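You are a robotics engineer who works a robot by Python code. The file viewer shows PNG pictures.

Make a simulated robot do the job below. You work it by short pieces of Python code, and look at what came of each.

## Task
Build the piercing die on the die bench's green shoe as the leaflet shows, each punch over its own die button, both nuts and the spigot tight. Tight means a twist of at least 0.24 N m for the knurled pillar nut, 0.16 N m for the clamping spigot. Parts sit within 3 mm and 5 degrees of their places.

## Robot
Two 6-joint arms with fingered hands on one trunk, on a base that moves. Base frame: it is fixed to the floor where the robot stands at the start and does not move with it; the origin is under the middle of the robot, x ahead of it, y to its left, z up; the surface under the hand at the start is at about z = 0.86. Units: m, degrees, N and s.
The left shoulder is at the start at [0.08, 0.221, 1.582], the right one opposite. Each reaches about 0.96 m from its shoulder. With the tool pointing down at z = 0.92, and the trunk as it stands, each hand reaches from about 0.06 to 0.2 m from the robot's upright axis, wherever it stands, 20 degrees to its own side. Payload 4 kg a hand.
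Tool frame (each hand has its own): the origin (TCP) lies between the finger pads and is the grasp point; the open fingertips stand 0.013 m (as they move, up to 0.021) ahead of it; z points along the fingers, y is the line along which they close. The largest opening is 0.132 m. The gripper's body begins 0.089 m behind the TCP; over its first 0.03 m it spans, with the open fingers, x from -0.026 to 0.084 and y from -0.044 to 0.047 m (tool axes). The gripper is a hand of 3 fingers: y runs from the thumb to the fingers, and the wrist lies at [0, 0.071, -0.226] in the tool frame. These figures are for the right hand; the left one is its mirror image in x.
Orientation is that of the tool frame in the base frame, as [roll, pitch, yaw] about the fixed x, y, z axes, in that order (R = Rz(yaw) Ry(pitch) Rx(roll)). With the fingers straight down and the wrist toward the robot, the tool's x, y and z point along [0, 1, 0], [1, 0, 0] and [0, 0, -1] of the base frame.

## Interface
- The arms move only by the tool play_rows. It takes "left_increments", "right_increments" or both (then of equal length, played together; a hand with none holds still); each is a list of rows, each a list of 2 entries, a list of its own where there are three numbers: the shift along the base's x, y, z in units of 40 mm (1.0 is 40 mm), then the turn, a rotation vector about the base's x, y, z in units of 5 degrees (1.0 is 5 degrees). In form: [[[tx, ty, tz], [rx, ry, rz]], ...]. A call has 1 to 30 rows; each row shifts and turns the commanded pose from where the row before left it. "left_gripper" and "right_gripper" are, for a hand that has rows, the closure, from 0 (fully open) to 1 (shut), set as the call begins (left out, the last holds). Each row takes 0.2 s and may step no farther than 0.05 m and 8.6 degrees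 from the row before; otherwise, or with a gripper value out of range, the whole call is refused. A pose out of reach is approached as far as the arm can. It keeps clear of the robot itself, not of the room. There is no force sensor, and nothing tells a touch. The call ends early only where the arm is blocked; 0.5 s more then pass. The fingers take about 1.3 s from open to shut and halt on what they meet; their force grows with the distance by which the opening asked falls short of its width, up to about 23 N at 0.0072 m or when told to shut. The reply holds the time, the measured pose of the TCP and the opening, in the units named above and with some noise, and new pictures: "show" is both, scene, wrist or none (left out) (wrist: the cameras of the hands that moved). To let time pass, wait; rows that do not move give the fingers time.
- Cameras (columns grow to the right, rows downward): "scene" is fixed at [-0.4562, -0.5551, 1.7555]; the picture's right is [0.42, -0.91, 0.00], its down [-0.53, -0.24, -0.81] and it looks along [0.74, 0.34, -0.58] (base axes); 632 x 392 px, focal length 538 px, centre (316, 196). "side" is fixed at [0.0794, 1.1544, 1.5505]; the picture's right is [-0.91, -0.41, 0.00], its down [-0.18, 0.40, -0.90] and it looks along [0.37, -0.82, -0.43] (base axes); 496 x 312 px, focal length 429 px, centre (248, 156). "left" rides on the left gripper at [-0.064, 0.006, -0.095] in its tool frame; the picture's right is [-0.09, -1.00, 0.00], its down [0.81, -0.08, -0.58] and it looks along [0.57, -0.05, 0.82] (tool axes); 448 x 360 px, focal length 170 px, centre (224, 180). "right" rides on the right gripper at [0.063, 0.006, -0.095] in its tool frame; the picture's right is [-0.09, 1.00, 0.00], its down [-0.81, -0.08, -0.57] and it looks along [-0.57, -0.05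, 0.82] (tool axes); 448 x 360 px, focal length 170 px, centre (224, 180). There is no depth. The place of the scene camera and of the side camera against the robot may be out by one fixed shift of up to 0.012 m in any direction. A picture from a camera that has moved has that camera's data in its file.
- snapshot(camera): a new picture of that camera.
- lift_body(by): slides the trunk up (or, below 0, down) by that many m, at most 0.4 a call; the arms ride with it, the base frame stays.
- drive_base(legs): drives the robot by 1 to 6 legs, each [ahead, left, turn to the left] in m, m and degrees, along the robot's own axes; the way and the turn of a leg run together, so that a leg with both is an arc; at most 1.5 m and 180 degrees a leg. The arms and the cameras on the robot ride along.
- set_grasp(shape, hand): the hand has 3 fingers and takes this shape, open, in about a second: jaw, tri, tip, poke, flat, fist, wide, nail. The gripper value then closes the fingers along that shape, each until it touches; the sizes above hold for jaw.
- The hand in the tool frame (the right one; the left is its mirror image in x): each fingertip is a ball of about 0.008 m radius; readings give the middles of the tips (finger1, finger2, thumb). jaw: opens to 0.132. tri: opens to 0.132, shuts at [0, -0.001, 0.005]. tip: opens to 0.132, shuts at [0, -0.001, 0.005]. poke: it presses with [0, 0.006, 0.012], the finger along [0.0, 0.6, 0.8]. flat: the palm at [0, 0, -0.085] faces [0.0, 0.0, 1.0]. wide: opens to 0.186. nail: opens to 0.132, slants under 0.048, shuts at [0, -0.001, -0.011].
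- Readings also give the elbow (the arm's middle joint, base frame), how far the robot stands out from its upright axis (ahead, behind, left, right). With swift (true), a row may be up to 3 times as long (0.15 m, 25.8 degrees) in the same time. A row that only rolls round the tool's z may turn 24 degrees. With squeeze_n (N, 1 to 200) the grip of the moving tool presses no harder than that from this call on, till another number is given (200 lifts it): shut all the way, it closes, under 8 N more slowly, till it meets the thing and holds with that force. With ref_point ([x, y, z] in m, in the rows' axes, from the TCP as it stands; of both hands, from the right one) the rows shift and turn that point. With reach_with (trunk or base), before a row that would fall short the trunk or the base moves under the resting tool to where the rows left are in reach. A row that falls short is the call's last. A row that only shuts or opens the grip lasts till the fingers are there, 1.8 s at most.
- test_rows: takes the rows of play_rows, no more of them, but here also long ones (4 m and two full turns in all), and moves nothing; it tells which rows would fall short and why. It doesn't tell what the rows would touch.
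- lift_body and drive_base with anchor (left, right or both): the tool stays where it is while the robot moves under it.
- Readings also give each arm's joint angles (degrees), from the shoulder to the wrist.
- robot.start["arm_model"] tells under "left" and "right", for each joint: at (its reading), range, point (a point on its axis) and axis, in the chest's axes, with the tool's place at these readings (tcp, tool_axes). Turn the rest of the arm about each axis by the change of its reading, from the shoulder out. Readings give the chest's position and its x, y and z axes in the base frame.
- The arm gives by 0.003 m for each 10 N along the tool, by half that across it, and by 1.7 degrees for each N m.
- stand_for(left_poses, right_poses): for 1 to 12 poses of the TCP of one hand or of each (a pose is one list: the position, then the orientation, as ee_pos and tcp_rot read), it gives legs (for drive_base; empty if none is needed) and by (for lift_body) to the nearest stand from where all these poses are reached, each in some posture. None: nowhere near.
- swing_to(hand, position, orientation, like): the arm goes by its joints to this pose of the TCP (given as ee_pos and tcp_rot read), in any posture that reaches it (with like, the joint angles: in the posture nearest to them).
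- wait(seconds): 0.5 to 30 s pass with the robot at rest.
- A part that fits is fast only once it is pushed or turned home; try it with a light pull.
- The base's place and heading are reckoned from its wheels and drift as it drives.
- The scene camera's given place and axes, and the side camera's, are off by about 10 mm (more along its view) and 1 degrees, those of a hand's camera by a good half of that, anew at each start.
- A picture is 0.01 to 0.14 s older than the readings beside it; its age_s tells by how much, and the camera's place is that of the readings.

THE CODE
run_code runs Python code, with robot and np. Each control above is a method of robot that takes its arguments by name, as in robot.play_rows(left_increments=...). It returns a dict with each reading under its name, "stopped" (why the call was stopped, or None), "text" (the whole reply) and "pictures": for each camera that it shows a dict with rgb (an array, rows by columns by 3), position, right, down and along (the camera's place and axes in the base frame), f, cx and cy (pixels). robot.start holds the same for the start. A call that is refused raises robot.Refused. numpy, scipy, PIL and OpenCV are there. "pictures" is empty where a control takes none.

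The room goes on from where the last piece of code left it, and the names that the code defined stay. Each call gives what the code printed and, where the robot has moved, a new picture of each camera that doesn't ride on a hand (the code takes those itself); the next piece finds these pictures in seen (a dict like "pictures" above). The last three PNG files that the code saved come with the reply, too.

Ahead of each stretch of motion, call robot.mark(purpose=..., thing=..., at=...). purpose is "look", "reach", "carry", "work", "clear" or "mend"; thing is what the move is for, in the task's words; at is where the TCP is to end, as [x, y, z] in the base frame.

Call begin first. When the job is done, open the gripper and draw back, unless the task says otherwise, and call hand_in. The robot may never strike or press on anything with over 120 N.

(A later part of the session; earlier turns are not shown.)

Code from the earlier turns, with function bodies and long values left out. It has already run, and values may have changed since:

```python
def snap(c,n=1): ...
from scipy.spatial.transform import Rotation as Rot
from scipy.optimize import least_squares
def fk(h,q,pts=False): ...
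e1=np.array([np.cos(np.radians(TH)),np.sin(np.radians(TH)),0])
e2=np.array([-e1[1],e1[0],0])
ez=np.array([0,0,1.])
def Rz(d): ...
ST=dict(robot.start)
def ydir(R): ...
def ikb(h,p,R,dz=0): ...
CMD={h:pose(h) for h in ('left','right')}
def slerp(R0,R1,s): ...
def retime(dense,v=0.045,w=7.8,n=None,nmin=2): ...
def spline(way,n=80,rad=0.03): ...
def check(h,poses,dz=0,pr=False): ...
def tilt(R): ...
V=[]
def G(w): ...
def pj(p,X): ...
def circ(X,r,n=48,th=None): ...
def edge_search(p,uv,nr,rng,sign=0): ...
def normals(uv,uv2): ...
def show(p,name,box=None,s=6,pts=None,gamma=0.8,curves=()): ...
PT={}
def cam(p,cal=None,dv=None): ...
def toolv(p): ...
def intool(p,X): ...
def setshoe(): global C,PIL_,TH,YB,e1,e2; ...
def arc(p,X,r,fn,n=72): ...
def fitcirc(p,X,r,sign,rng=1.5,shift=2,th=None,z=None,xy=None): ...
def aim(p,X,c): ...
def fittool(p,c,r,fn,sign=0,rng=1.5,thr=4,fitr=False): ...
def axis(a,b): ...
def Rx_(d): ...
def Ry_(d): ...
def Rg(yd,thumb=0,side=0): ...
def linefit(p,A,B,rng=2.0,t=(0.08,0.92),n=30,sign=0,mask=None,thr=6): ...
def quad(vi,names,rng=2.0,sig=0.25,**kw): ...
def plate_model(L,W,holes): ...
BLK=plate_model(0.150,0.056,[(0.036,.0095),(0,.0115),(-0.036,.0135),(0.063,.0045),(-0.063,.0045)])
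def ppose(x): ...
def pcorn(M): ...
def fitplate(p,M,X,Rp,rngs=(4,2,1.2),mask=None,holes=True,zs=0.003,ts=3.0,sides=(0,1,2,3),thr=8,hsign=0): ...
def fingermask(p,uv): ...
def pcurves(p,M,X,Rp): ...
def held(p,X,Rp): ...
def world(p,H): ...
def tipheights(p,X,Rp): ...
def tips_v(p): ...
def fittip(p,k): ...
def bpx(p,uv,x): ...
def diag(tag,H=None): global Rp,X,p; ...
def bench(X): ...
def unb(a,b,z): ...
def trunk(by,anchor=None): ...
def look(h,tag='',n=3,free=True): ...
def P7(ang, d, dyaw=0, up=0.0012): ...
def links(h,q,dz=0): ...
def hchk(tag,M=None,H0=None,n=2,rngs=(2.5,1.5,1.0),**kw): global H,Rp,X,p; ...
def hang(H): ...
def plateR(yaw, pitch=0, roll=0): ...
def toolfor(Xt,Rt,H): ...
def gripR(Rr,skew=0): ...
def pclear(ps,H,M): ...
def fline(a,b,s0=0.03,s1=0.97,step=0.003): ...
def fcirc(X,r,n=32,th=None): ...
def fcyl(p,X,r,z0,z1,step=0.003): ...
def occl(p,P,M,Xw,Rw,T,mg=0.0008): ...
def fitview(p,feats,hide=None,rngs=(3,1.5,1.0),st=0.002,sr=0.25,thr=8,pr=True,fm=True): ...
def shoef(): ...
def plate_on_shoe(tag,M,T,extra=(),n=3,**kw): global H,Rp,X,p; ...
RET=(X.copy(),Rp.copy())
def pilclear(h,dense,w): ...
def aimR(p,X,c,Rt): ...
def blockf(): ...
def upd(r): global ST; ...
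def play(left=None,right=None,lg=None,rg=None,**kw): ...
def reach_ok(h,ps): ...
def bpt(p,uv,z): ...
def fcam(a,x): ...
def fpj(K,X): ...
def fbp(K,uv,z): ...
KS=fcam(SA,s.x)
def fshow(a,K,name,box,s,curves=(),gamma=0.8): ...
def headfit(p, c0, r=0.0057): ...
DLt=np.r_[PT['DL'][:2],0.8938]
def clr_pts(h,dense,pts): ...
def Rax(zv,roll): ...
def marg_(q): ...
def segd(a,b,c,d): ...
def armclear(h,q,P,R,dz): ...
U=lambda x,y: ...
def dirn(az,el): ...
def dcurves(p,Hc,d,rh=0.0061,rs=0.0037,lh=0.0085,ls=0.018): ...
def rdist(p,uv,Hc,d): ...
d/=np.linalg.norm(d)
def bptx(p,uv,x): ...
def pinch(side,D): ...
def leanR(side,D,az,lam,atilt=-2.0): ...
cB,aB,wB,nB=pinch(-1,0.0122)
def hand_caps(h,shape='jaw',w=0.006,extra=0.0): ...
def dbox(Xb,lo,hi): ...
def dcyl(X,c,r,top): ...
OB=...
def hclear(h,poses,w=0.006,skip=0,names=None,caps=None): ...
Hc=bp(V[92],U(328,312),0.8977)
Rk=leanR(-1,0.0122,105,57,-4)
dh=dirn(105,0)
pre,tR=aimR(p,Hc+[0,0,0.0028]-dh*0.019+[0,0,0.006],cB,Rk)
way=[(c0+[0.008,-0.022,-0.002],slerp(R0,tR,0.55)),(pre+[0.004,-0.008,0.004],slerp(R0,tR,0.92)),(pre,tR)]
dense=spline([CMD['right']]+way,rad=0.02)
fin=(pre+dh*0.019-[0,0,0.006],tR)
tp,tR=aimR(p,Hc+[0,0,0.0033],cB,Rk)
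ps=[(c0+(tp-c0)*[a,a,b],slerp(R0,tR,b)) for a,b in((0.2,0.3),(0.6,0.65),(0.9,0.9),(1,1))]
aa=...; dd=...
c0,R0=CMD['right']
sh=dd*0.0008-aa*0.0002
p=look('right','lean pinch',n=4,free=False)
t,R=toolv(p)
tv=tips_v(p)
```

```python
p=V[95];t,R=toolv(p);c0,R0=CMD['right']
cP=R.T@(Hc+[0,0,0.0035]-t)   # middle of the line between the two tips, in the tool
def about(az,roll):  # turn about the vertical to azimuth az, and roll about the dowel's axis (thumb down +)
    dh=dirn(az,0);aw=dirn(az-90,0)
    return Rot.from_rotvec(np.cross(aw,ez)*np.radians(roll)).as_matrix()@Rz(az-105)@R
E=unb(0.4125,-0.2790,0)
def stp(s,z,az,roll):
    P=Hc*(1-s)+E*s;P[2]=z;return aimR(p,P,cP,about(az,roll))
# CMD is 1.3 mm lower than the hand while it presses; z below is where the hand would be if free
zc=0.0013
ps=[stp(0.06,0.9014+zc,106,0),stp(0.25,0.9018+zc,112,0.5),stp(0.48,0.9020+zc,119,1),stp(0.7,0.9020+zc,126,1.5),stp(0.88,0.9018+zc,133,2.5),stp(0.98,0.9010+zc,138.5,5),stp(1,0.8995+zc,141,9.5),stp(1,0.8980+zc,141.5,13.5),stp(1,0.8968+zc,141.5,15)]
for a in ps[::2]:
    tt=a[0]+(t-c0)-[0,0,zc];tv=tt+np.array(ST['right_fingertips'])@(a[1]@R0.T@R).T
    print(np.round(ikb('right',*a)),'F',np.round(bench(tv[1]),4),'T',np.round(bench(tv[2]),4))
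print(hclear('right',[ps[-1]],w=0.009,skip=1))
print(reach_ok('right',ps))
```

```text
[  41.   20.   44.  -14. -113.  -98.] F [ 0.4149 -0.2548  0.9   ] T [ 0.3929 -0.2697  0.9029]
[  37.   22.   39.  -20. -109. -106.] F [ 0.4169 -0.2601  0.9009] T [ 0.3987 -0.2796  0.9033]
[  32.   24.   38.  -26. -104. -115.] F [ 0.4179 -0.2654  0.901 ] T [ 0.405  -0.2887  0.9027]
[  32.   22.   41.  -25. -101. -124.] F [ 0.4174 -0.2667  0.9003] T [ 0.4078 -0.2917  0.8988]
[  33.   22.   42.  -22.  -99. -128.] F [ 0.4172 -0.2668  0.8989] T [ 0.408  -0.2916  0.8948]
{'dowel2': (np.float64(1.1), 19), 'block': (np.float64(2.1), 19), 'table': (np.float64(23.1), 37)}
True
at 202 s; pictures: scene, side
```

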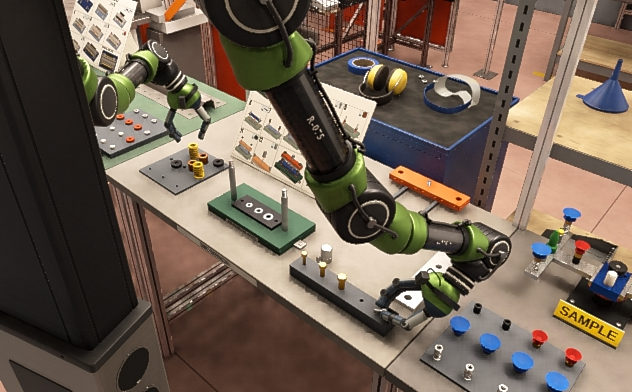

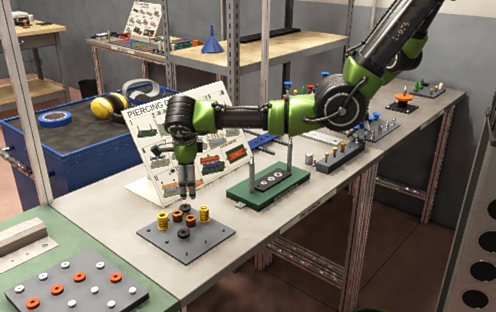

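```python
E=unb(0.4125,-0.2795,0)
ps=[stp(0.06,0.9014+zc,106,0),stp(0.25,0.9018+zc,112,0.5),stp(0.48,0.9018+zc,119,1),stp(0.7,0.9018+zc,126,1.5),stp(0.88,0.9016+zc,133,2.5),stp(0.98,0.9010+zc,139,4),stp(1,0.9004+zc,141.5,5)]
DT0=(R.T@(Hc-aa*0.0004-t),R.T@dirn(104.5,-4.6))   # head centre and direction in the tool
play(right=ps)
p=look('right','lean at end',n=3,free=False)
e=fitview(p,blockf()+[fcirc(np.r_[PT['D1'][:2],0.892],0.0041),fcirc(np.r_[PT['D2'][:2],0.892],0.0041)])
t1,R1=toolv(p);tv=tips_v(p);Hn=t1+R1@DT0[0];dn=R1@DT0[1]
print('head',np.round(bench(Hn),4),'F',np.round(bench(tv[1]),4),'T',np.round(bench(tv[2]),4),ST['right_fingertips'])
show(p,'b.png',(180,130,270,215),11,gamma=0.6,curves=dcurves(p,Hn,dn,lh=0.009,rs=0.0039)+[pj(p,fline(PT['bkFR'],PT['bkNR'])[0])])
```

```text
right t=204.1 pos [ 0.3122 -0.3897  0.9075] err mm [ 0.8 -0.6  0.4] deg [-0.25 -0.04  0.13] w 0.0088 q [  30.8   21.9   41.6  -28.4 -102.3 -121.9] chest z 1.5804
view 96 right tool [ 0.312  -0.3903  0.9074] ydir 64.69 tilt 57.17 off cmd mm [ 0.55 -1.19  0.33] deg [-0.31 -0.09  0.08]
fitview d mm [ 0.86  0.8  -0.17] +- [0.6  0.41 0.84] deg [ 0.05 -0.02 -0.  ] | per feat (n,mean,med): [(22, 0.01, 0.13), (67, 0.01, 0.2), (8, -0.05, 0.09)]
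head [ 0.4127 -0.2789  0.8974] F [ 0.4181 -0.2652  0.9017] T [ 0.4081 -0.2915  0.9013] [[0.012, 0.0111, 0.0031], [-0.012, 0.0142, 0.0045], [0.0001, -0.0111, 0.003]]
at 204 s; pictures: scene, side, b.png
```

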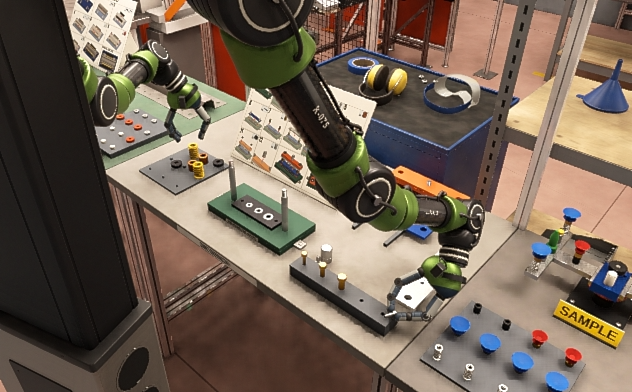

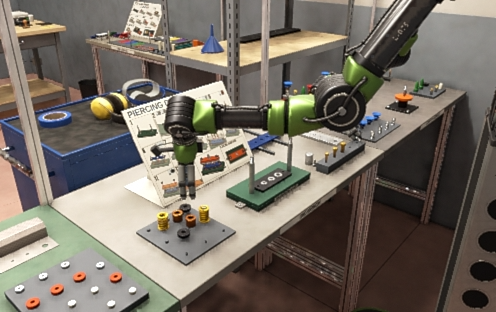

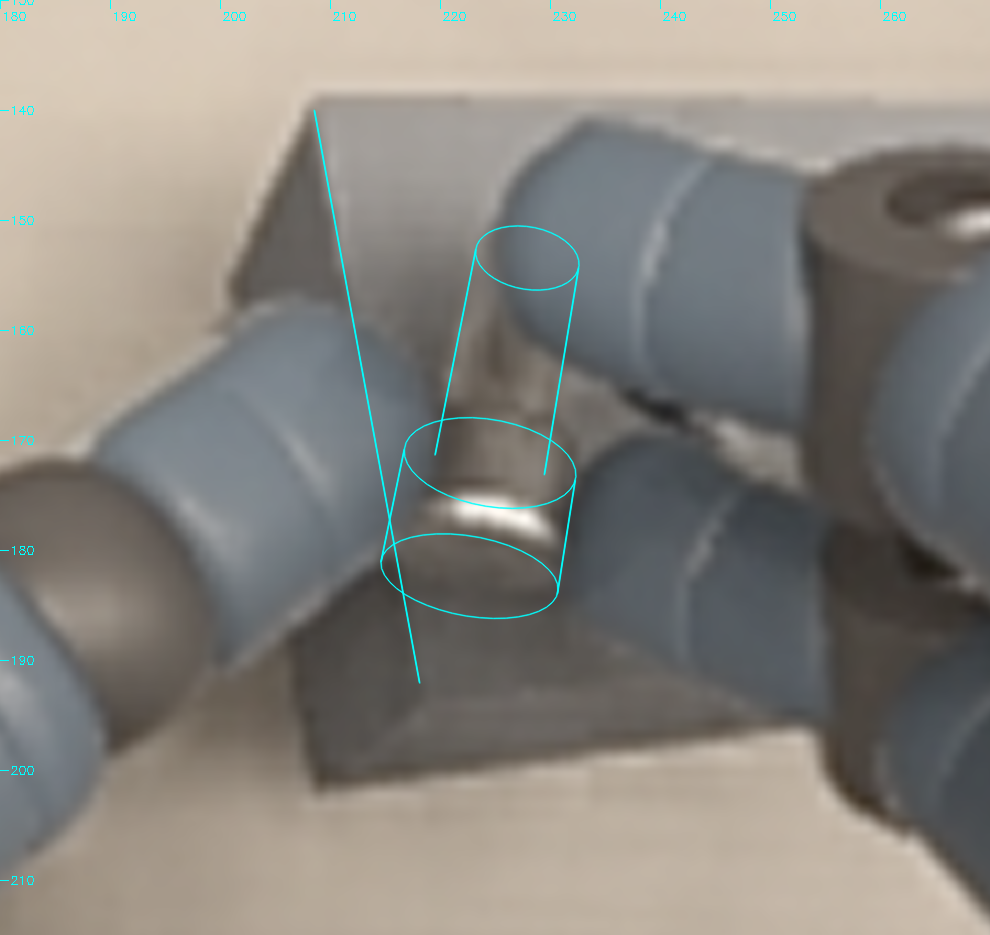

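```python
c1,Rc1=CMD['right'];Pc=t1+R1@cP;aw=dirn(51.5,0)
def seat(roll,dz,sh):
    Q=Rot.from_rotvec(np.cross(aw,ez)*np.radians(roll)).as_matrix()
    return Pc+Q@(t1-Pc)+(c1-t1)+[0,0,dz]-sh*e2,Q@Rc1
play(right=[seat(2,-0.0007,0.0005),seat(5.5,-0.002,0.0007),seat(8.5,-0.0036,0.0007),seat(9.5,-0.0048,0.0007)])
p=look('right','lean seated',n=4,free=False)
e=fitview(p,blockf()+[fcirc(np.r_[PT['D1'][:2],0.892],0.0041),fcirc(np.r_[PT['D2'][:2],0.892],0.0041)])
t2,R2=toolv(p);tv=tips_v(p);Hn=t2+R2@cP;Hn[2]=0.898;dn=R2@DT0[1]
print('head',np.round(bench(Hn),4),'F',np.round(bench(tv[1]),4),'T',np.round(bench(tv[2]),4),ST['right_fingertips'],np.degrees(np.arcsin(dn[2])))
show(p,'b.png',(190,135,260,200),14,gamma=0.6,curves=dcurves(p,Hn,dn,lh=0.009,rs=0.0039))
show(p,'c.png',(190,135,260,200),14,gamma=0.6)
a=snap('scene',6);fshow(a,KS,'sc.png',(372,296,412,330),22,[circ(Hn,0.001),circ(Hn+dn*0.0225,0.001)],gamma=0.7)
```

```text
right t=205.3 pos [ 0.3106 -0.3928  0.9039] err mm [ 0.  -2.2  2.3] deg [-0.21 -0.19  0.21] w 0.0072 q [  34.2   20.9   43.6  -22.6  -99.2 -128.7] chest z 1.5805
view 97 right tool [ 0.3111 -0.3921  0.9037] ydir 66.06 tilt 58.22 off cmd mm [ 0.53 -1.49  2.07] deg [-0.23 -0.15  0.17]
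fitview d mm [0.71 0.08 0.31] +- [0.56 0.62 0.89] deg [ 0.02 -0.   -0.04] | per feat (n,mean,med): [(2, 0.04, 0.12), (70, -0.01, 0.14), (8, 0.0, 0.09)]
head [ 0.4128 -0.2806  0.898 ] F [ 0.4181 -0.2673  0.9015] T [ 0.4076 -0.2923  0.8958] [[0.0127, 0.0091, 0.0038], [-0.012, 0.0142, 0.0045], [-0.0001, -0.0108, 0.0043]] -4.3448593101905955
at 205 s; pictures: scene, side, b.png, c.png, sc.png
```

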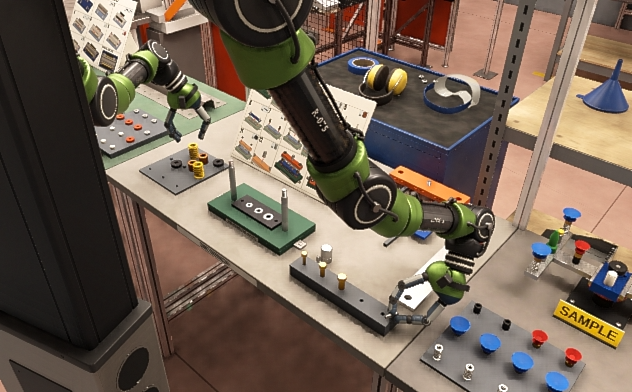

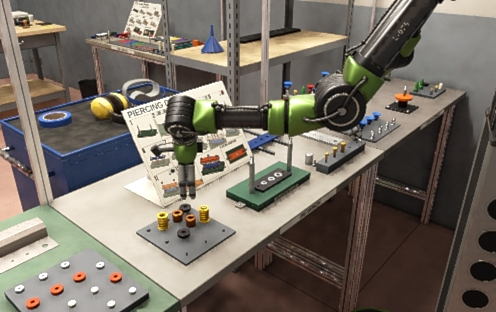

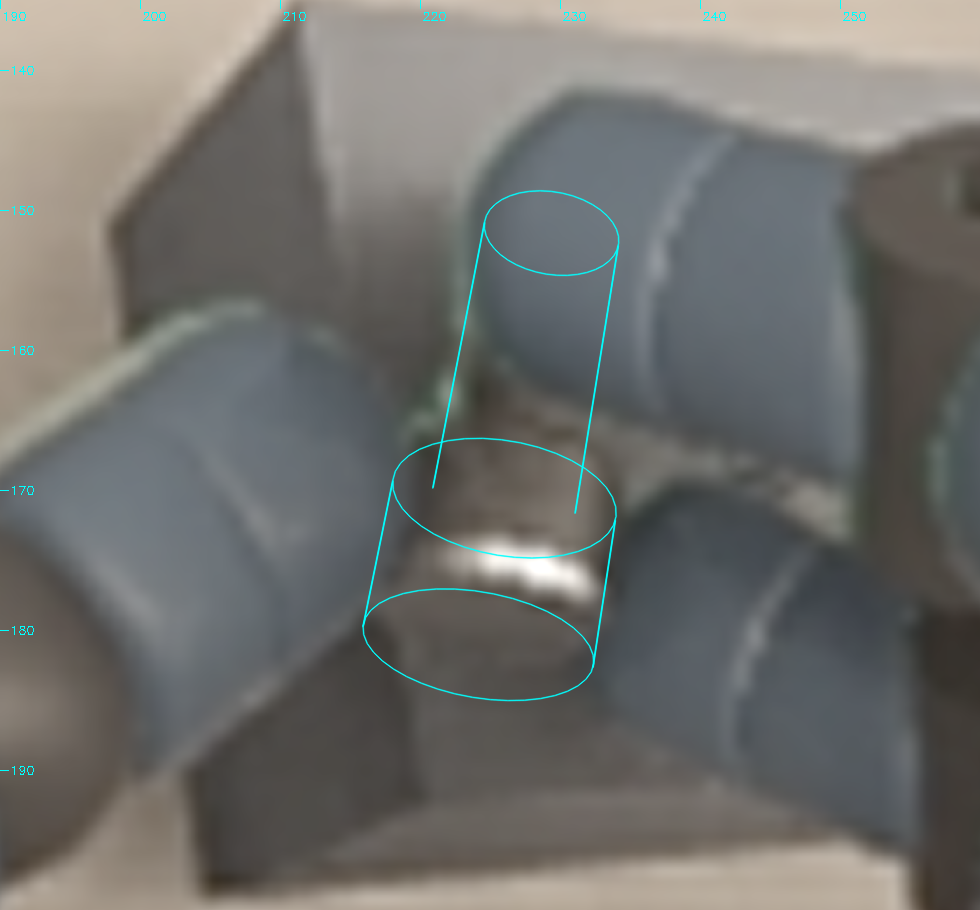

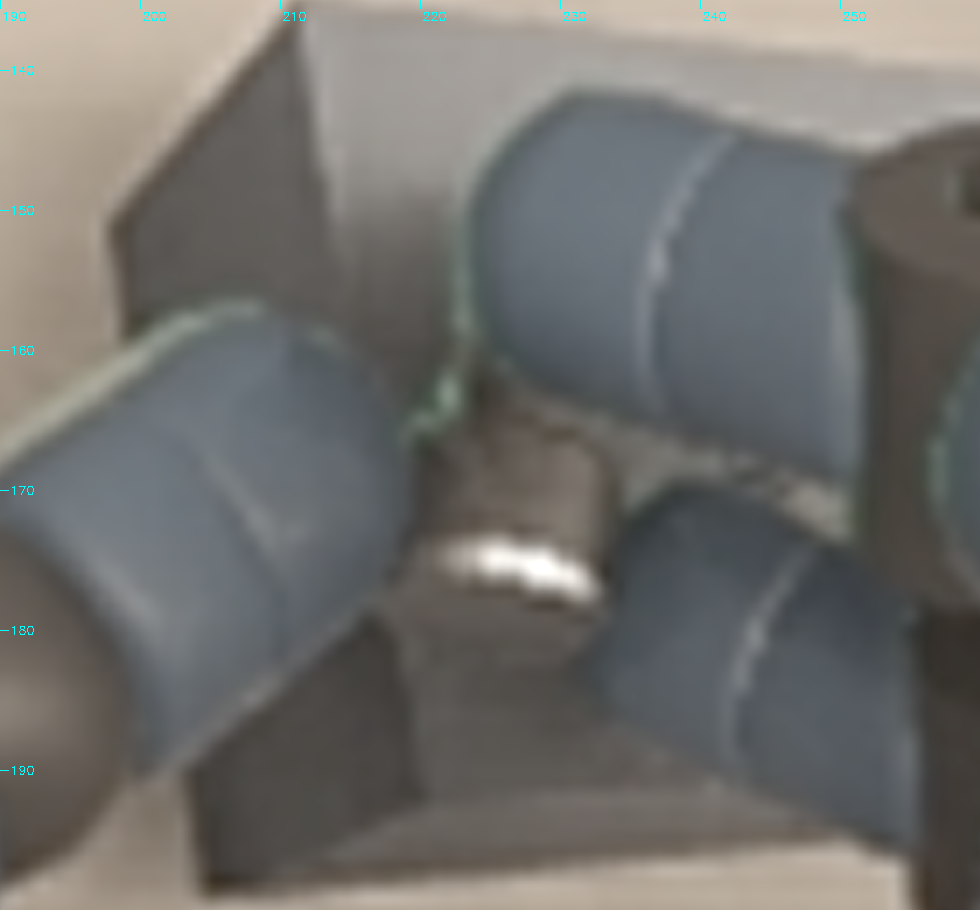

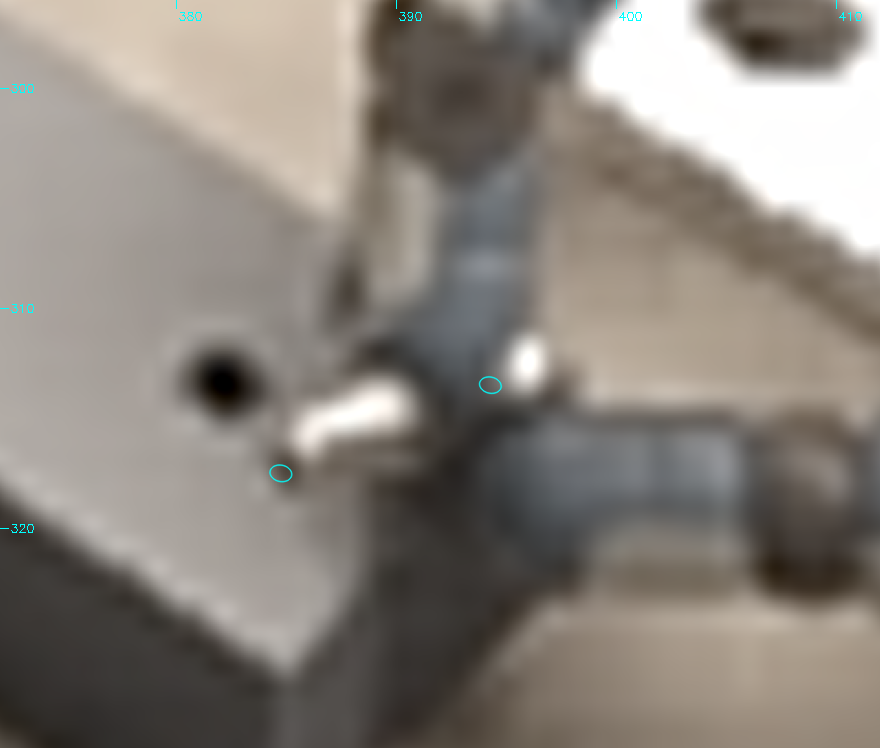

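```python
DT=(R2.T@(Hn+dn*0.0003-t2),R2.T@dn);print(DT,np.degrees(np.arccos(DT[1][2])))
TIP2=DT[0]+DT[1]*0.0222
def uprightR(az,theta):
    """tool orientation with the held dowel theta off vertical (tip leading toward az), free finger toward az"""
    d=DT[1];w=wB-d*(wB@d);w/=np.linalg.norm(w);a=np.cross(w,d)
    th=np.radians(theta);dh=dirn(az,0);dw=-np.cos(th)*ez+np.sin(th)*dh;ww=np.cos(th)*dh+np.sin(th)*ez
    return np.column_stack([np.cross(ww,dw),ww,dw])@np.column_stack([a,w,d]).T
RH=np.r_[PT['DL'][:2],0.8938]+0.0008*e1
OB['ret']=lambda X:dbox(bench(X),(0.437,0.105,0),(0.494,0.255,0.8938))
OB.pop('dowel2',None)
for az,th in((235,8),(235,5),(225,8),(245,8)):
    Ri=uprightR(az,th);ti=RH-[0,0,0.005]-Ri@TIP2
    print(az,th,round(ydir(Ri)),round(tilt(Ri),1),np.round(ikb('right',ti,Ri)),hclear('right',[(ti,Ri)],w=0.007))
Ri=uprightR(235,7);tp,tR=aimR(p,RH+[0,0,0.007],TIP2,Ri);tp=tp+[0,0,0.0017]
c0,R0=CMD['right']
way=[(c0+[0.002,0,0.022],R0),(unb(0.47,-0.17,0.99),slerp(R0,tR,0.42)),(unb(0.475,0.02,1.055),slerp(R0,tR,0.8)),(unb(0.468,0.17,1.05),tR),(tp+[0,0,0.045]-0.008*e2,tR),(tp,tR)]
dense=spline([CMD['right']]+way,rad=0.04);ps=retime(dense,v=0.048,w=8.3)
caps=hand_caps('right',w=0.007)+[(TIP2,0.004)]
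print(len(ps),check('right',ps),hclear('right',dense[14::2],caps=caps),reach_ok('right',ps))
```

```text
(array([-0.0061,  0.0008,  0.0047]), array([0.4345, 0.1907, 0.8803])) 28.32477974516625
235 8 170 20.3 [ -38.    8.   71.  -38.  -39. -105.] {'ret': (np.float64(1.5), 0), 'PL': (np.float64(10.0), 18), 'shoe': (np.float64(10.8), 0), 'PR': (np.float64(27.6), 56)}
235 5 169 23.3 [ -38.    6.   72.  -39.  -36. -102.] {'ret': (np.float64(0.6), 0), 'shoe': (np.float64(9.9), 0), 'PL': (np.float64(11.2), 18), 'PR': (np.float64(23.0), 56)}
225 8 160 20.3 [-41.   9.  70. -46. -47. -91.] {'ret': (np.float64(1.5), 0), 'PL': (np.float64(8.0), 18), 'shoe': (np.float64(10.8), 0)}
245 8 180 20.3 [ -35.    8.   72.  -25.  -33. -123.] {'ret': (np.float64(1.5), 0), 'shoe': (np.float64(10.8), 0), 'PL': (np.float64(12.1), 18)}
19 10.612556838909057 {'ret': (np.float64(4.5), 60), 'PL': (np.float64(10.5), 18), 'block': (np.float64(11.9), 36), 'shoe': (np.float64(13.8), 60), 'PR': (np.float64(20.8), 60)} True
at 205 s; pictures: scene, side
```

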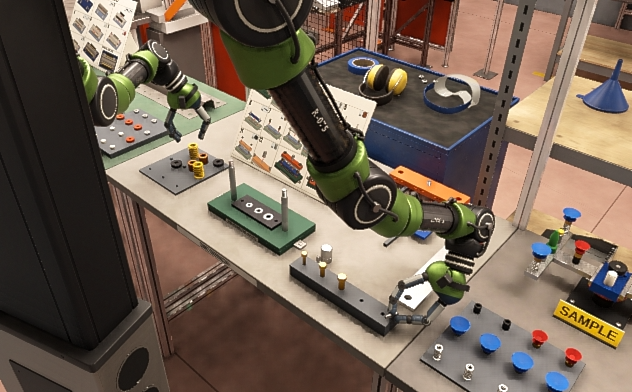

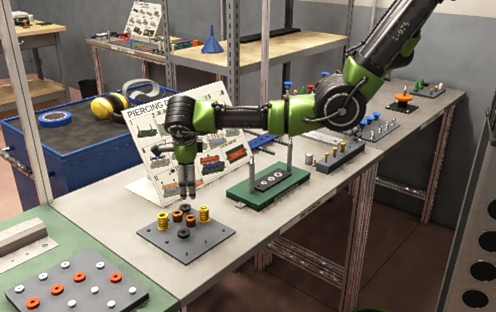

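```python
way=[(c0+[0.003,0,0.022],R0),(unb(0.53,-0.17,0.945),slerp(R0,tR,0.42)),(unb(0.572,0.02,0.95),slerp(R0,tR,0.82)),(unb(0.56,0.222,0.945),tR),(tp+[0,0,0.012]-0.003*e2,tR),(tp,tR)]
dense=spline([CMD['right']]+way,rad=0.05);ps=retime(dense,v=0.048,w=8.3)
cl=hclear('right',dense[14::2],caps=caps);print(len(ps),check('right',ps),cl)
ok=reach_ok('right',ps) and all(v[0]>4 for v in cl.values())
if ok:
    robot.mark(purpose='carry',thing='second dowel',at=tp.tolist())
    play(right=ps)
    p=look('right','dowel2 hover',n=4)
    e=fitview(p,shoef()+[fcirc(PT['Bl'],0.0065),fcirc(PT['Bm'],0.0052),fcirc(PT['Bs'],0.0037)],hide=lambda P,uv:occl(p,P,BLK,RET[0],RET[1],0.009)&(P[:,2]<0.89))
    Xq,Rq,e=fitplate(p,BLK,RET[0],RET[1],rngs=(2,1.0),zs=0.0005,ts=0.3)
    t,R=toolv(p);Hn=t+R@DT[0];dn=R@DT[1]
    print('tip-DL',(bench(t+R@TIP2)-bench(DLt))*1e3,'ret hole-DL',(bench(Xq+Rq@[0,0.063,0])-bench(DLt))*1e3,ST['right_fingertips'])
    show(p,'b.png',(190,125,260,200),13,gamma=0.6,curves=dcurves(p,Hn,dn,lh=0.009,rs=0.0039)+[pj(p,circ(Xq+Rq@[0,0.063,0],0.0045))])
    show(p,'c.png',(190,125,260,200),13,gamma=0.6)
    SB=snap('side',6);show(SB,'sd.png',(235,160,285,205),20,gamma=0.7)
```

```text
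19 12.655026505808564 {'ret': (np.float64(2.9), 60), 'PL': (np.float64(10.3), 18), 'block': (np.float64(10.4), 36), 'shoe': (np.float64(12.2), 60), 'PR': (np.float64(23.7), 56)}
at 205 s; pictures: scene, side
```

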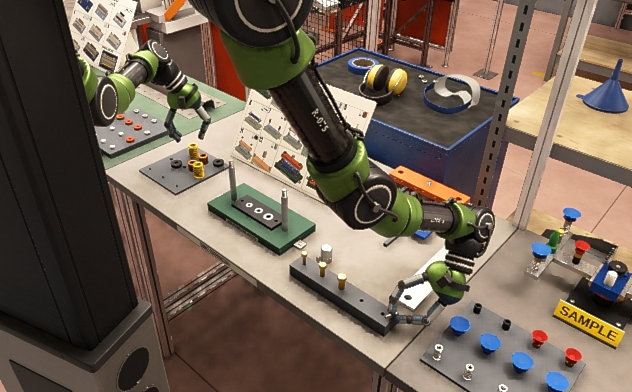

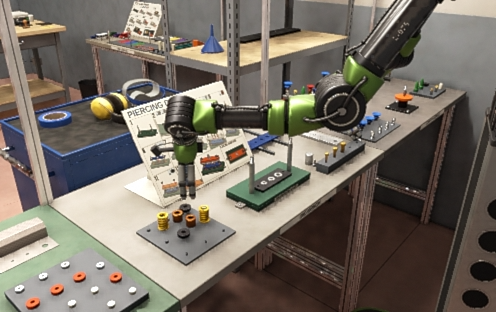

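```python
robot.mark(purpose='carry',thing='second dowel',at=tp.tolist())
play(right=ps)
def dow_check(tag):
    global p,Xq,Rq,t,R
    p=look('right',tag,n=4)
    e=fitview(p,shoef()+[fcirc(PT['Bl'],0.0065),fcirc(PT['Bm'],0.0052),fcirc(PT['Bs'],0.0037)],hide=lambda P,uv:occl(p,P,BLK,RET[0],RET[1],0.009)&(P[:,2]<0.89))
    Xq,Rq,e=fitplate(p,BLK,RET[0],RET[1],rngs=(2,1.0),zs=0.0005,ts=0.3)
    t,R=toolv(p);Hn=t+R@DT[0];dn=R@DT[1]
    print('tip-DL',(bench(t+R@TIP2)-bench(DLt))*1e3,'ret hole-DL',(bench(Xq+Rq@[0,0.063,0])-bench(DLt))*1e3,ST['right_fingertips'])
    show(p,'b.png',(190,125,260,200),13,gamma=0.6,curves=dcurves(p,Hn,dn,lh=0.009,rs=0.0039)+[pj(p,circ(Xq+Rq@[0,0.063,0],0.0045))])
    show(p,'c.png',(190,125,260,200),13,gamma=0.6)
dow_check('dowel2 hover')
SB=snap('side',6);show(SB,'sd.png',(235,160,285,205),20,gamma=0.7)
```

```text
right t=209.6 pos [0.5146 0.0945 0.9233] err mm [-0.5  0.1 -1.2] deg [ 0.1  -0.17  0.12] w 0.0056 q [ -38.8    6.2   75.5  -36.8  -40.4 -105.4] chest z 1.5796
view 98 right tool [0.5152 0.0947 0.9236] ydir 169.67 tilt 21.23 off cmd mm [ 0.19  0.31 -0.89] deg [ 0.07 -0.09 -0.04]
fitview d mm [ 0.35  0.8  -1.21] +- [0.27 0.24 0.18] deg [-0.02 -0.02 -0.07] | per feat (n,mean,med): [(45, 0.01, 0.1), (28, -0.0, 0.11), (4, -0.05, 0.38), (19, 0.22, 0.16), (32, 0.44, 0.41)]
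plate [0.498  0.0383 0.8943] yaw 163.39 tilt about e1,e2 (deg) [0.14 0.16] n 134 med 0.19
tip-DL [-0.5342  2.1194  4.181 ] ret hole-DL [0.9704 0.671  0.6486] [[0.0122, 0.01, 0.0043], [-0.0122, 0.0122, 0.0056], [0.0002, -0.0128, 0.0041]]
at 210 s; pictures: scene, side, b.png, c.png, sd.png
```

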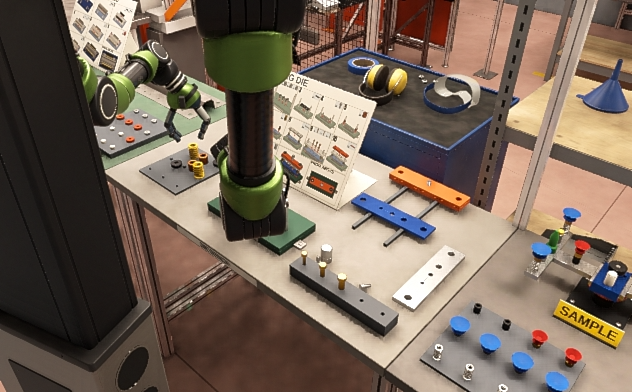

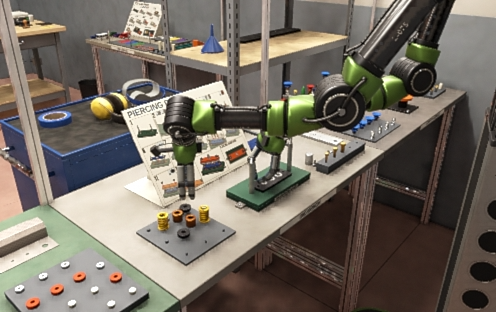

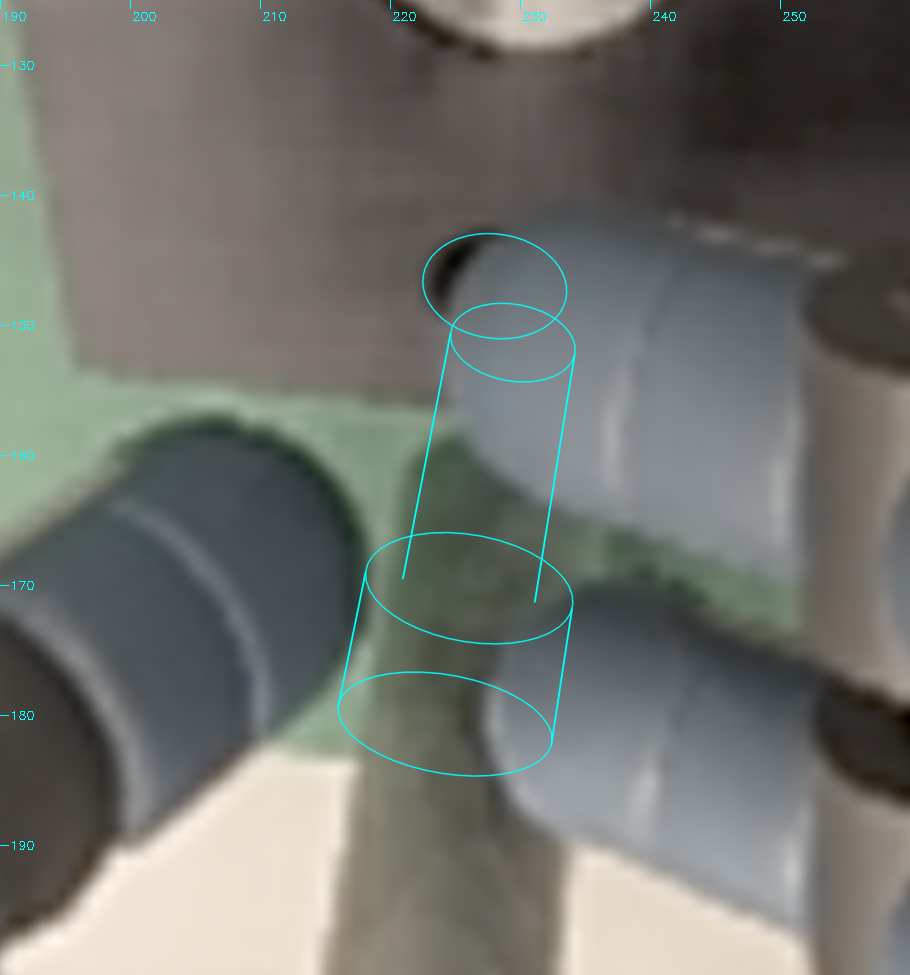

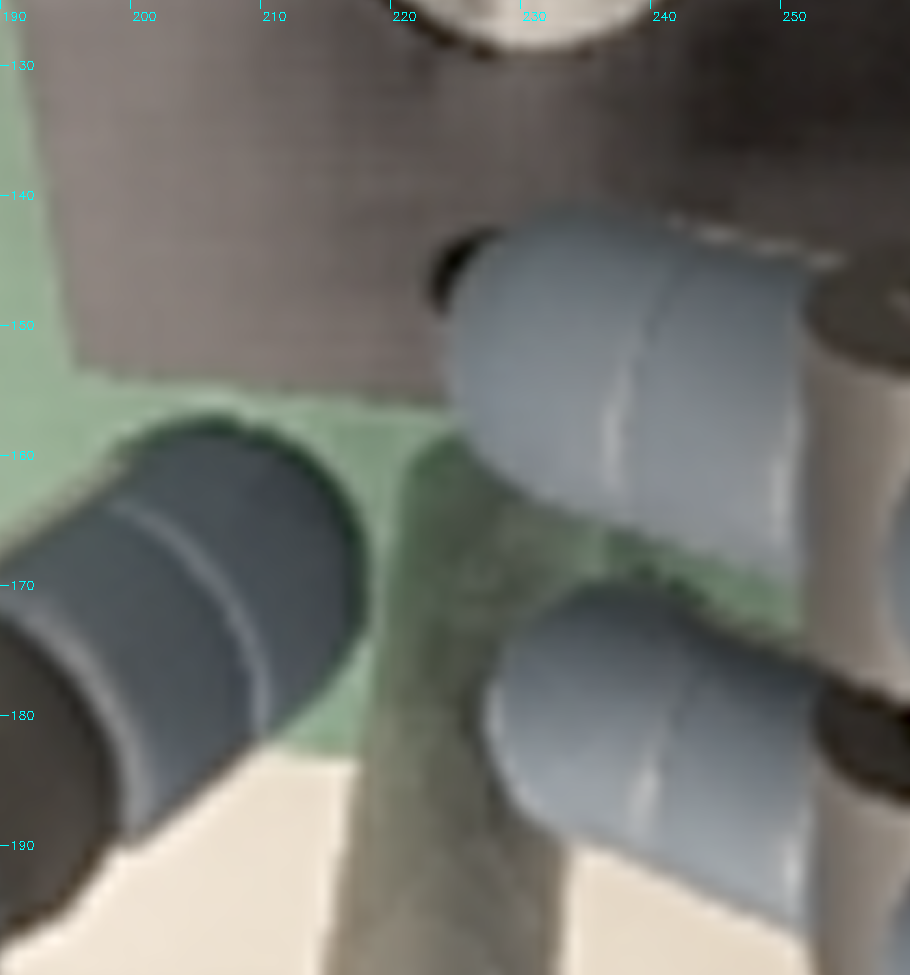

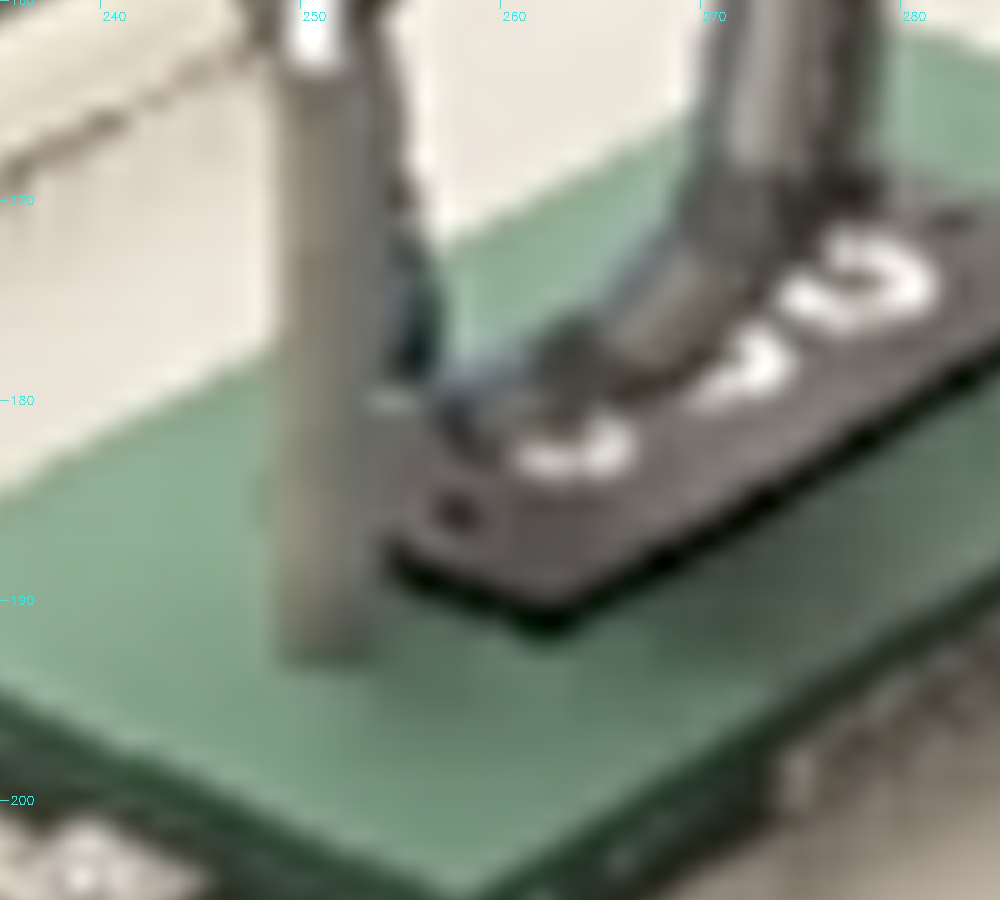

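```python
from scipy.interpolate import CubicSpline
from scipy.ndimage import gaussian_filter1d
def biasint(h,poses,dz=0,pt=(0,0,0.005),dt=0.2):
    """velocity-squared part of the pinch point's acceleration along the rows, integrated, in tool axes (mm/s)"""
    Q=np.array([ikb(h,*a,dz) for a in poses]);Q=np.r_[Q[:1],Q[:1],Q,Q[-1:],Q[-1:]];tt=np.arange(len(Q))*dt
    ts=np.arange(0,tt[-1],0.04);q=gaussian_filter1d(np.array([np.interp(ts,tt,Q[:,k]) for k in range(6)]).T,2.5,axis=0,mode='nearest');qd=np.gradient(q,ts,axis=0)
    out=[];acc=np.zeros(3);e=0.02
    f=lambda x:(lambda T,A:T+A@np.array(pt))(*fk(h,x))
    for a,b in zip(q,qd):
        bias=(f(a+b*e)+f(a-b*e)-2*f(a))/e**2;acc=acc-fk(h,a)[1].T@bias*0.04;out.append(acc*1e3)
    return ts-2*dt,np.array(out)
def showbias(n,h,ps,dz=0):
    ts,o=biasint(h,ps,dz);print(n,' | '.join('%.1f:%s'%(ts[i],np.round(o[i]).astype(int).tolist()) for i in range(20,len(ts),10)),'end',np.round(o[-1]))
st=(toolv(V[97])[0],toolv(V[97])[1]);showbias('dowel2',"right",[st]+ps)
# first dowel's carry
t0,Ra=toolv(V[82]);t1_,Rb=toolv(V[83])
w_=[(t0,Ra),(unb(0.42,-0.13,1.0),slerp(Ra,Rb,0.15)),(unb(0.455,0.04,1.05),slerp(Ra,Rb,0.7)),(unb(0.4646,0.17,1.045),Rb),(t1_+[0,0,0.05]-0.008*e2,Rb),(t1_,Rb)]
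showbias('dowel1','right',[w_[0]]+retime(spline(w_,rad=0.04),v=0.042),dz=-0.108)
t0,Ra=toolv(V[66]);t1_,Rb=toolv(V[67])
w_=[(t0,Ra),(unb(0.755,-0.165,0.932),slerp(Ra,Rb,0.2)),(unb(0.568,-0.02,0.935),slerp(Ra,Rb,0.8)),(unb(0.565,bench(t1_)[1],0.930),Rb),(t1_,Rb)]
showbias('retainer','right',[w_[0]]+retime(spline(w_,rad=0.06),v=0.042),dz=-0.108)
a=snap('scene',8);show(a,'sc.png',(348,272,384,300),26,gamma=0.9)
print(bench(fbp(KS,(365,286.5),0.866)))
```

```text
dowel2 0.4:[-18, -17, -7] | 0.8:[-28, -53, -8] | 1.2:[-26, -88, -1] | 1.6:[-22, -127, 11] | 2.0:[-15, -172, 25] | 2.4:[3, -224, 38] | 2.8:[31, -290, 45] | 3.2:[57, -348, 57] | 3.6:[38, -343, 77] | 4.0:[36, -343, 79] end [  36. -343.   79.]
dowel1 0.4:[-1, -26, 2] | 0.8:[-1, -91, 11] | 1.2:[5, -146, 31] | 1.6:[13, -190, 53] | 2.0:[18, -231, 68] | 2.4:[6, -270, 65] | 2.8:[-14, -296, 58] | 3.2:[-16, -298, 58] end [ -16. -298.   58.]
retainer 0.4:[-12, -27, 15] | 0.8:[-47, -55, 41] | 1.2:[-87, -68, 61] | 1.6:[-121, -80, 70] | 2.0:[-120, -110, 79] | 2.4:[-115, -145, 93] | 2.8:[-136, -151, 99] | 3.2:[-147, -147, 104] end [-148. -147.  104.]
[ 0.4594 -0.1721  0.866 ]
at 210 s; pictures: sc.png
```

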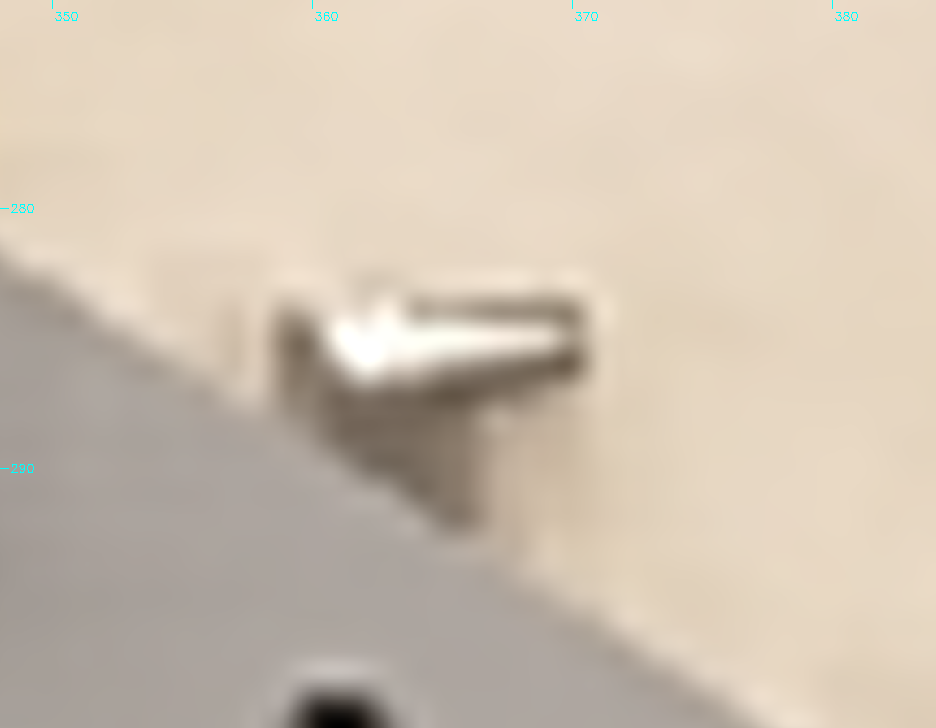

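```python
Hg=fbp(KS,(361.7,286.3),0.867);Tg=fbp(KS,(370.2,285),0.865);azg=np.degrees(np.arctan2(*(Tg-Hg)[[1,0]]))%360;print(bench(Hg),bench(Tg),azg,np.linalg.norm(Tg-Hg))
Rv=leanR(-1,0.0122,azg-180,0,-2);print(ydir(Rv))
p=V[98];tp,tR=aimR(p,Hg+[0,0,0.045],cB,Rv);c0,R0=CMD['right']
way=[(c0+[0,0,0.05]-0.01*e2,R0),(unb(0.468,0.17,1.04),slerp(R0,tR,0.15)),(unb(0.47,0.03,1.04),slerp(R0,tR,0.5)),(tp+[0,0,0.045]+0.01*e2,slerp(R0,tR,0.96)),(tp,tR)]
dense=spline([CMD['right']]+way,rad=0.04);ps=retime(dense)
cl=hclear('right',dense[::2],w=0.018);print(len(ps),check('right',ps),cl)
if reach_ok('right',ps) and all(v[0]>4 for v in cl.values()):
    robot.mark(purpose='mend',thing='second dowel',at=(tp-[0,0,0.042]).tolist())
    play(right=ps,rg=G(0.018),squeeze_n=200)
    p=look('right','over lying dowel2',n=5)
    e=fitview(p,blockf()+[fline(PT['wFN'],PT['wFF']),fcirc(PT['Pl'],0.009),fcirc(np.r_[PT['D1'][:2],0.892],0.0041)])
    show(p,'a.png',(100,20,340,240),4,gamma=0.9,curves=dcurves(p,Hg,dirn(azg,-5),lh=0.009,rs=0.0039))
```

```text
[ 0.4541 -0.1669  0.867 ] [ 0.472  -0.1773  0.865 ] 312.8141481238937 0.02081902137324513
68.68626744414898
17 11.57735052933593 {'ret': (np.float64(11.8), 0), 'PL': (np.float64(13.3), 18), 'Pl': (np.float64(18.6), 0), 'block': (np.float64(19.1), 0), 'PR': (np.float64(20.7), 0), 'shoe': (np.float64(21.1), 0)}
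right t=213.5 pos [ 0.3799 -0.2901  0.9193] err mm [-0.2 -0.5  0.7] deg [-0.09 -0.2  -0.07] w 0.0184 q [   0.6   -8.4   95.   -37.6 -100.2  -71.6] chest z 1.5791
view 99 right tool [ 0.3801 -0.2894  0.9196] ydir 68.62 tilt 0.23 off cmd mm [0.04 0.16 0.92] deg [-0.14 -0.16 -0.15]
fitview d mm [ 1.29  0.4  -0.74] +- [0.24 0.19 0.23] deg [ 0.08  0.13 -0.01] | per feat (n,mean,med): [(82, -0.02, 0.12), (70, 0.0, 0.1), (15, 0.02, 0.01), (56, 0.13, 0.16), (20, -0.12, 0.31), (30, 0.32, 0.33)]
at 214 s; pictures: scene, side, a.png
```

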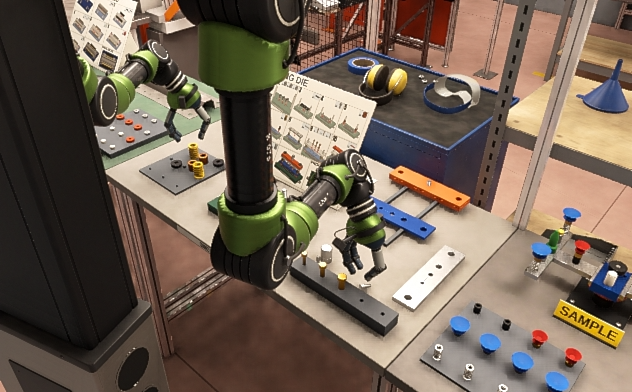

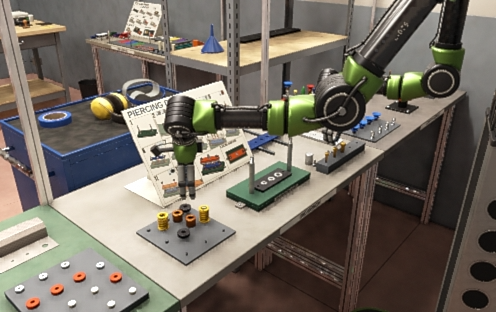

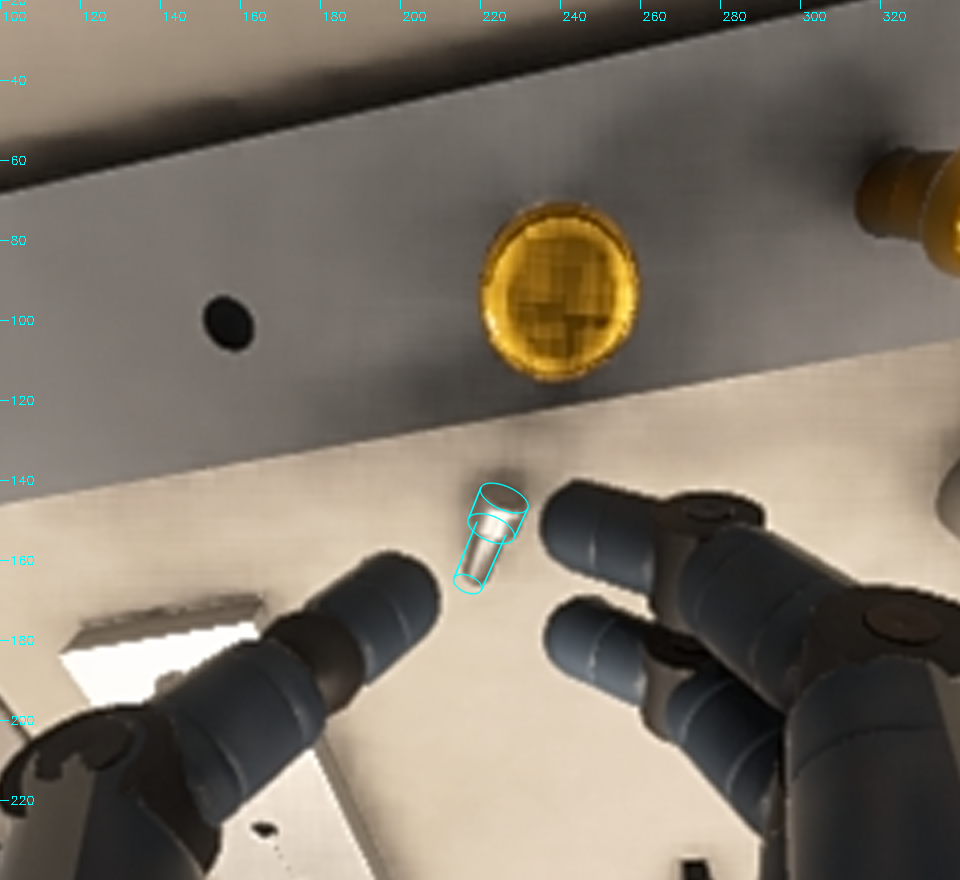

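```python
def fitdowel(p,Hc,az,el,fixz=True,rngs=(2,1.2),mask=None,thr=5,pr=True,freeel=False):
    """silhouette fit of the dowel: head centre and direction"""
    x=np.zeros(5)
    def model(x):
        H=Hc+x[:3];d=dirn(az+x[3],el+x[4]);o=cam(p)[0];n=np.cross(d,H-o);n/=np.linalg.norm(n);m=np.cross(n,d);m*=np.sign(m@(o-H));P=[];T=[]
        for sg in(1,-1):
            for s in np.linspace(-0.003,0.0035,7):P.append(H+s*d+sg*0.0061*n);T.append(d)
            for s in np.linspace(0.008,0.019,10):P.append(H+s*d+sg*0.0039*n);T.append(d)
        facing=(o-H)@d<0
        for th in np.linspace(-1.1,1.1,9):
            for s,r,sg in((-0.0043,0.0058,-1 if facing else 1),(0.0222,0.0026,1 if facing else -1)):
                P.append(H+s*d+r*(np.sin(th)*n+sg*np.cos(th)*m));T.append(np.cos(th)*n-sg*np.sin(th)*m)
        return np.array(P),np.array(T)
    for rng in rngs:
        P,T=model(x);uv=pj(p,P);nr=normals(uv,pj(p,P+1e-4*T));e,m,ok=edge_search(p,uv,nr,rng);ok&=m>thr
        if mask is not None:ok&=mask(uv)
        f=lambda y:np.r_[np.sum((pj(p,model(y)[0][ok])-e[ok])*nr[ok],1),y[:2]/0.005,y[2]/(1e-4 if fixz else 0.002),y[3]/20,y[4]/(15 if freeel else 0.3)]
        s=least_squares(f,x,loss='cauchy',f_scale=0.4,x_scale=[1e-3]*3+[3,3]);x=s.x
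    if pr:print('dowel',np.round(bench(Hc+x[:3]),4),'az %.1f el %.1f'%(az+x[3],el+x[4]),'n',ok.sum(),'med %.2f'%np.median(abs(s.fun[:-5])))
    return Hc+x[:3],az+x[3],el+x[4]
Hc2,az2,el2=fitdowel(p,np.r_[Hg[:2],0.8675],azg,-6.5)
show(p,'a.png',(205,132,245,175),20,gamma=1.0,curves=dcurves(p,Hc2,dirn(az2,el2),lh=0.009,rs=0.0039))
for nm,Wh in(('med',PT['wh_m']),('small',PT['wh_s'])):
  for dz in(0,-0.1,-0.2):
    row=[]
    for azu in range(180,361,20):
        Ri=leanR(-1,0.0122,azu-180,66,0);ti=Wh+[0,0,0.016]-Ri@cB;q=ikb('right',ti,Ri,dz)
        row.append((azu,None if q is None else (int(marg_(q)),int(q[2]),int(q[4]))))
    print(nm,dz,row)
```

```text
dowel [ 0.453  -0.1663  0.8675] az 316.1 el -6.5 n 45 med 0.14
med 0 [(180, (38, 62, -76)), (200, (25, 46, -89)), (220, None), (240, None), (260, None), (280, None), (300, None), (320, None), (340, None), (360, None)]
med -0.1 [(180, (28, 88, -86)), (200, (10, 76, -104)), (220, (0, 60, -114)), (240, (0, 35, -115)), (260, None), (280, None), (300, None), (320, None), (340, None), (360, None)]
med -0.2 [(180, (18, 106, -96)), (200, (0, 95, -114)), (220, (-12, 81, -127)), (240, (-20, 65, -135)), (260, (-19, 46, -134)), (280, None), (300, None), (320, None), (340, None), (360, None)]
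small 0 [(180, (35, 67, -79)), (200, (21, 54, -93)), (220, (18, 28, -96)), (240, None), (260, None), (280, None), (300, None), (320, None), (340, None), (360, None)]
small -0.1 [(180, (25, 92, -89)), (200, (7, 81, -107)), (220, (-2, 67, -117)), (240, (-6, 49, -121)), (260, None), (280, None), (300, None), (320, None), (340, None), (360, None)]
small -0.2 [(180, (15, 110, -99)), (200, (-2, 100, -117)), (220, (-15, 87, -130)), (240, (-23, 73, -138)), (260, (-25, 58, -140)), (280, (-20, 42, -135)), (300, (-11, 26, -126)), (320, None), (340, (0, 28, -115)), (360, (2, 45, -112))]
at 214 s; pictures: a.png
```

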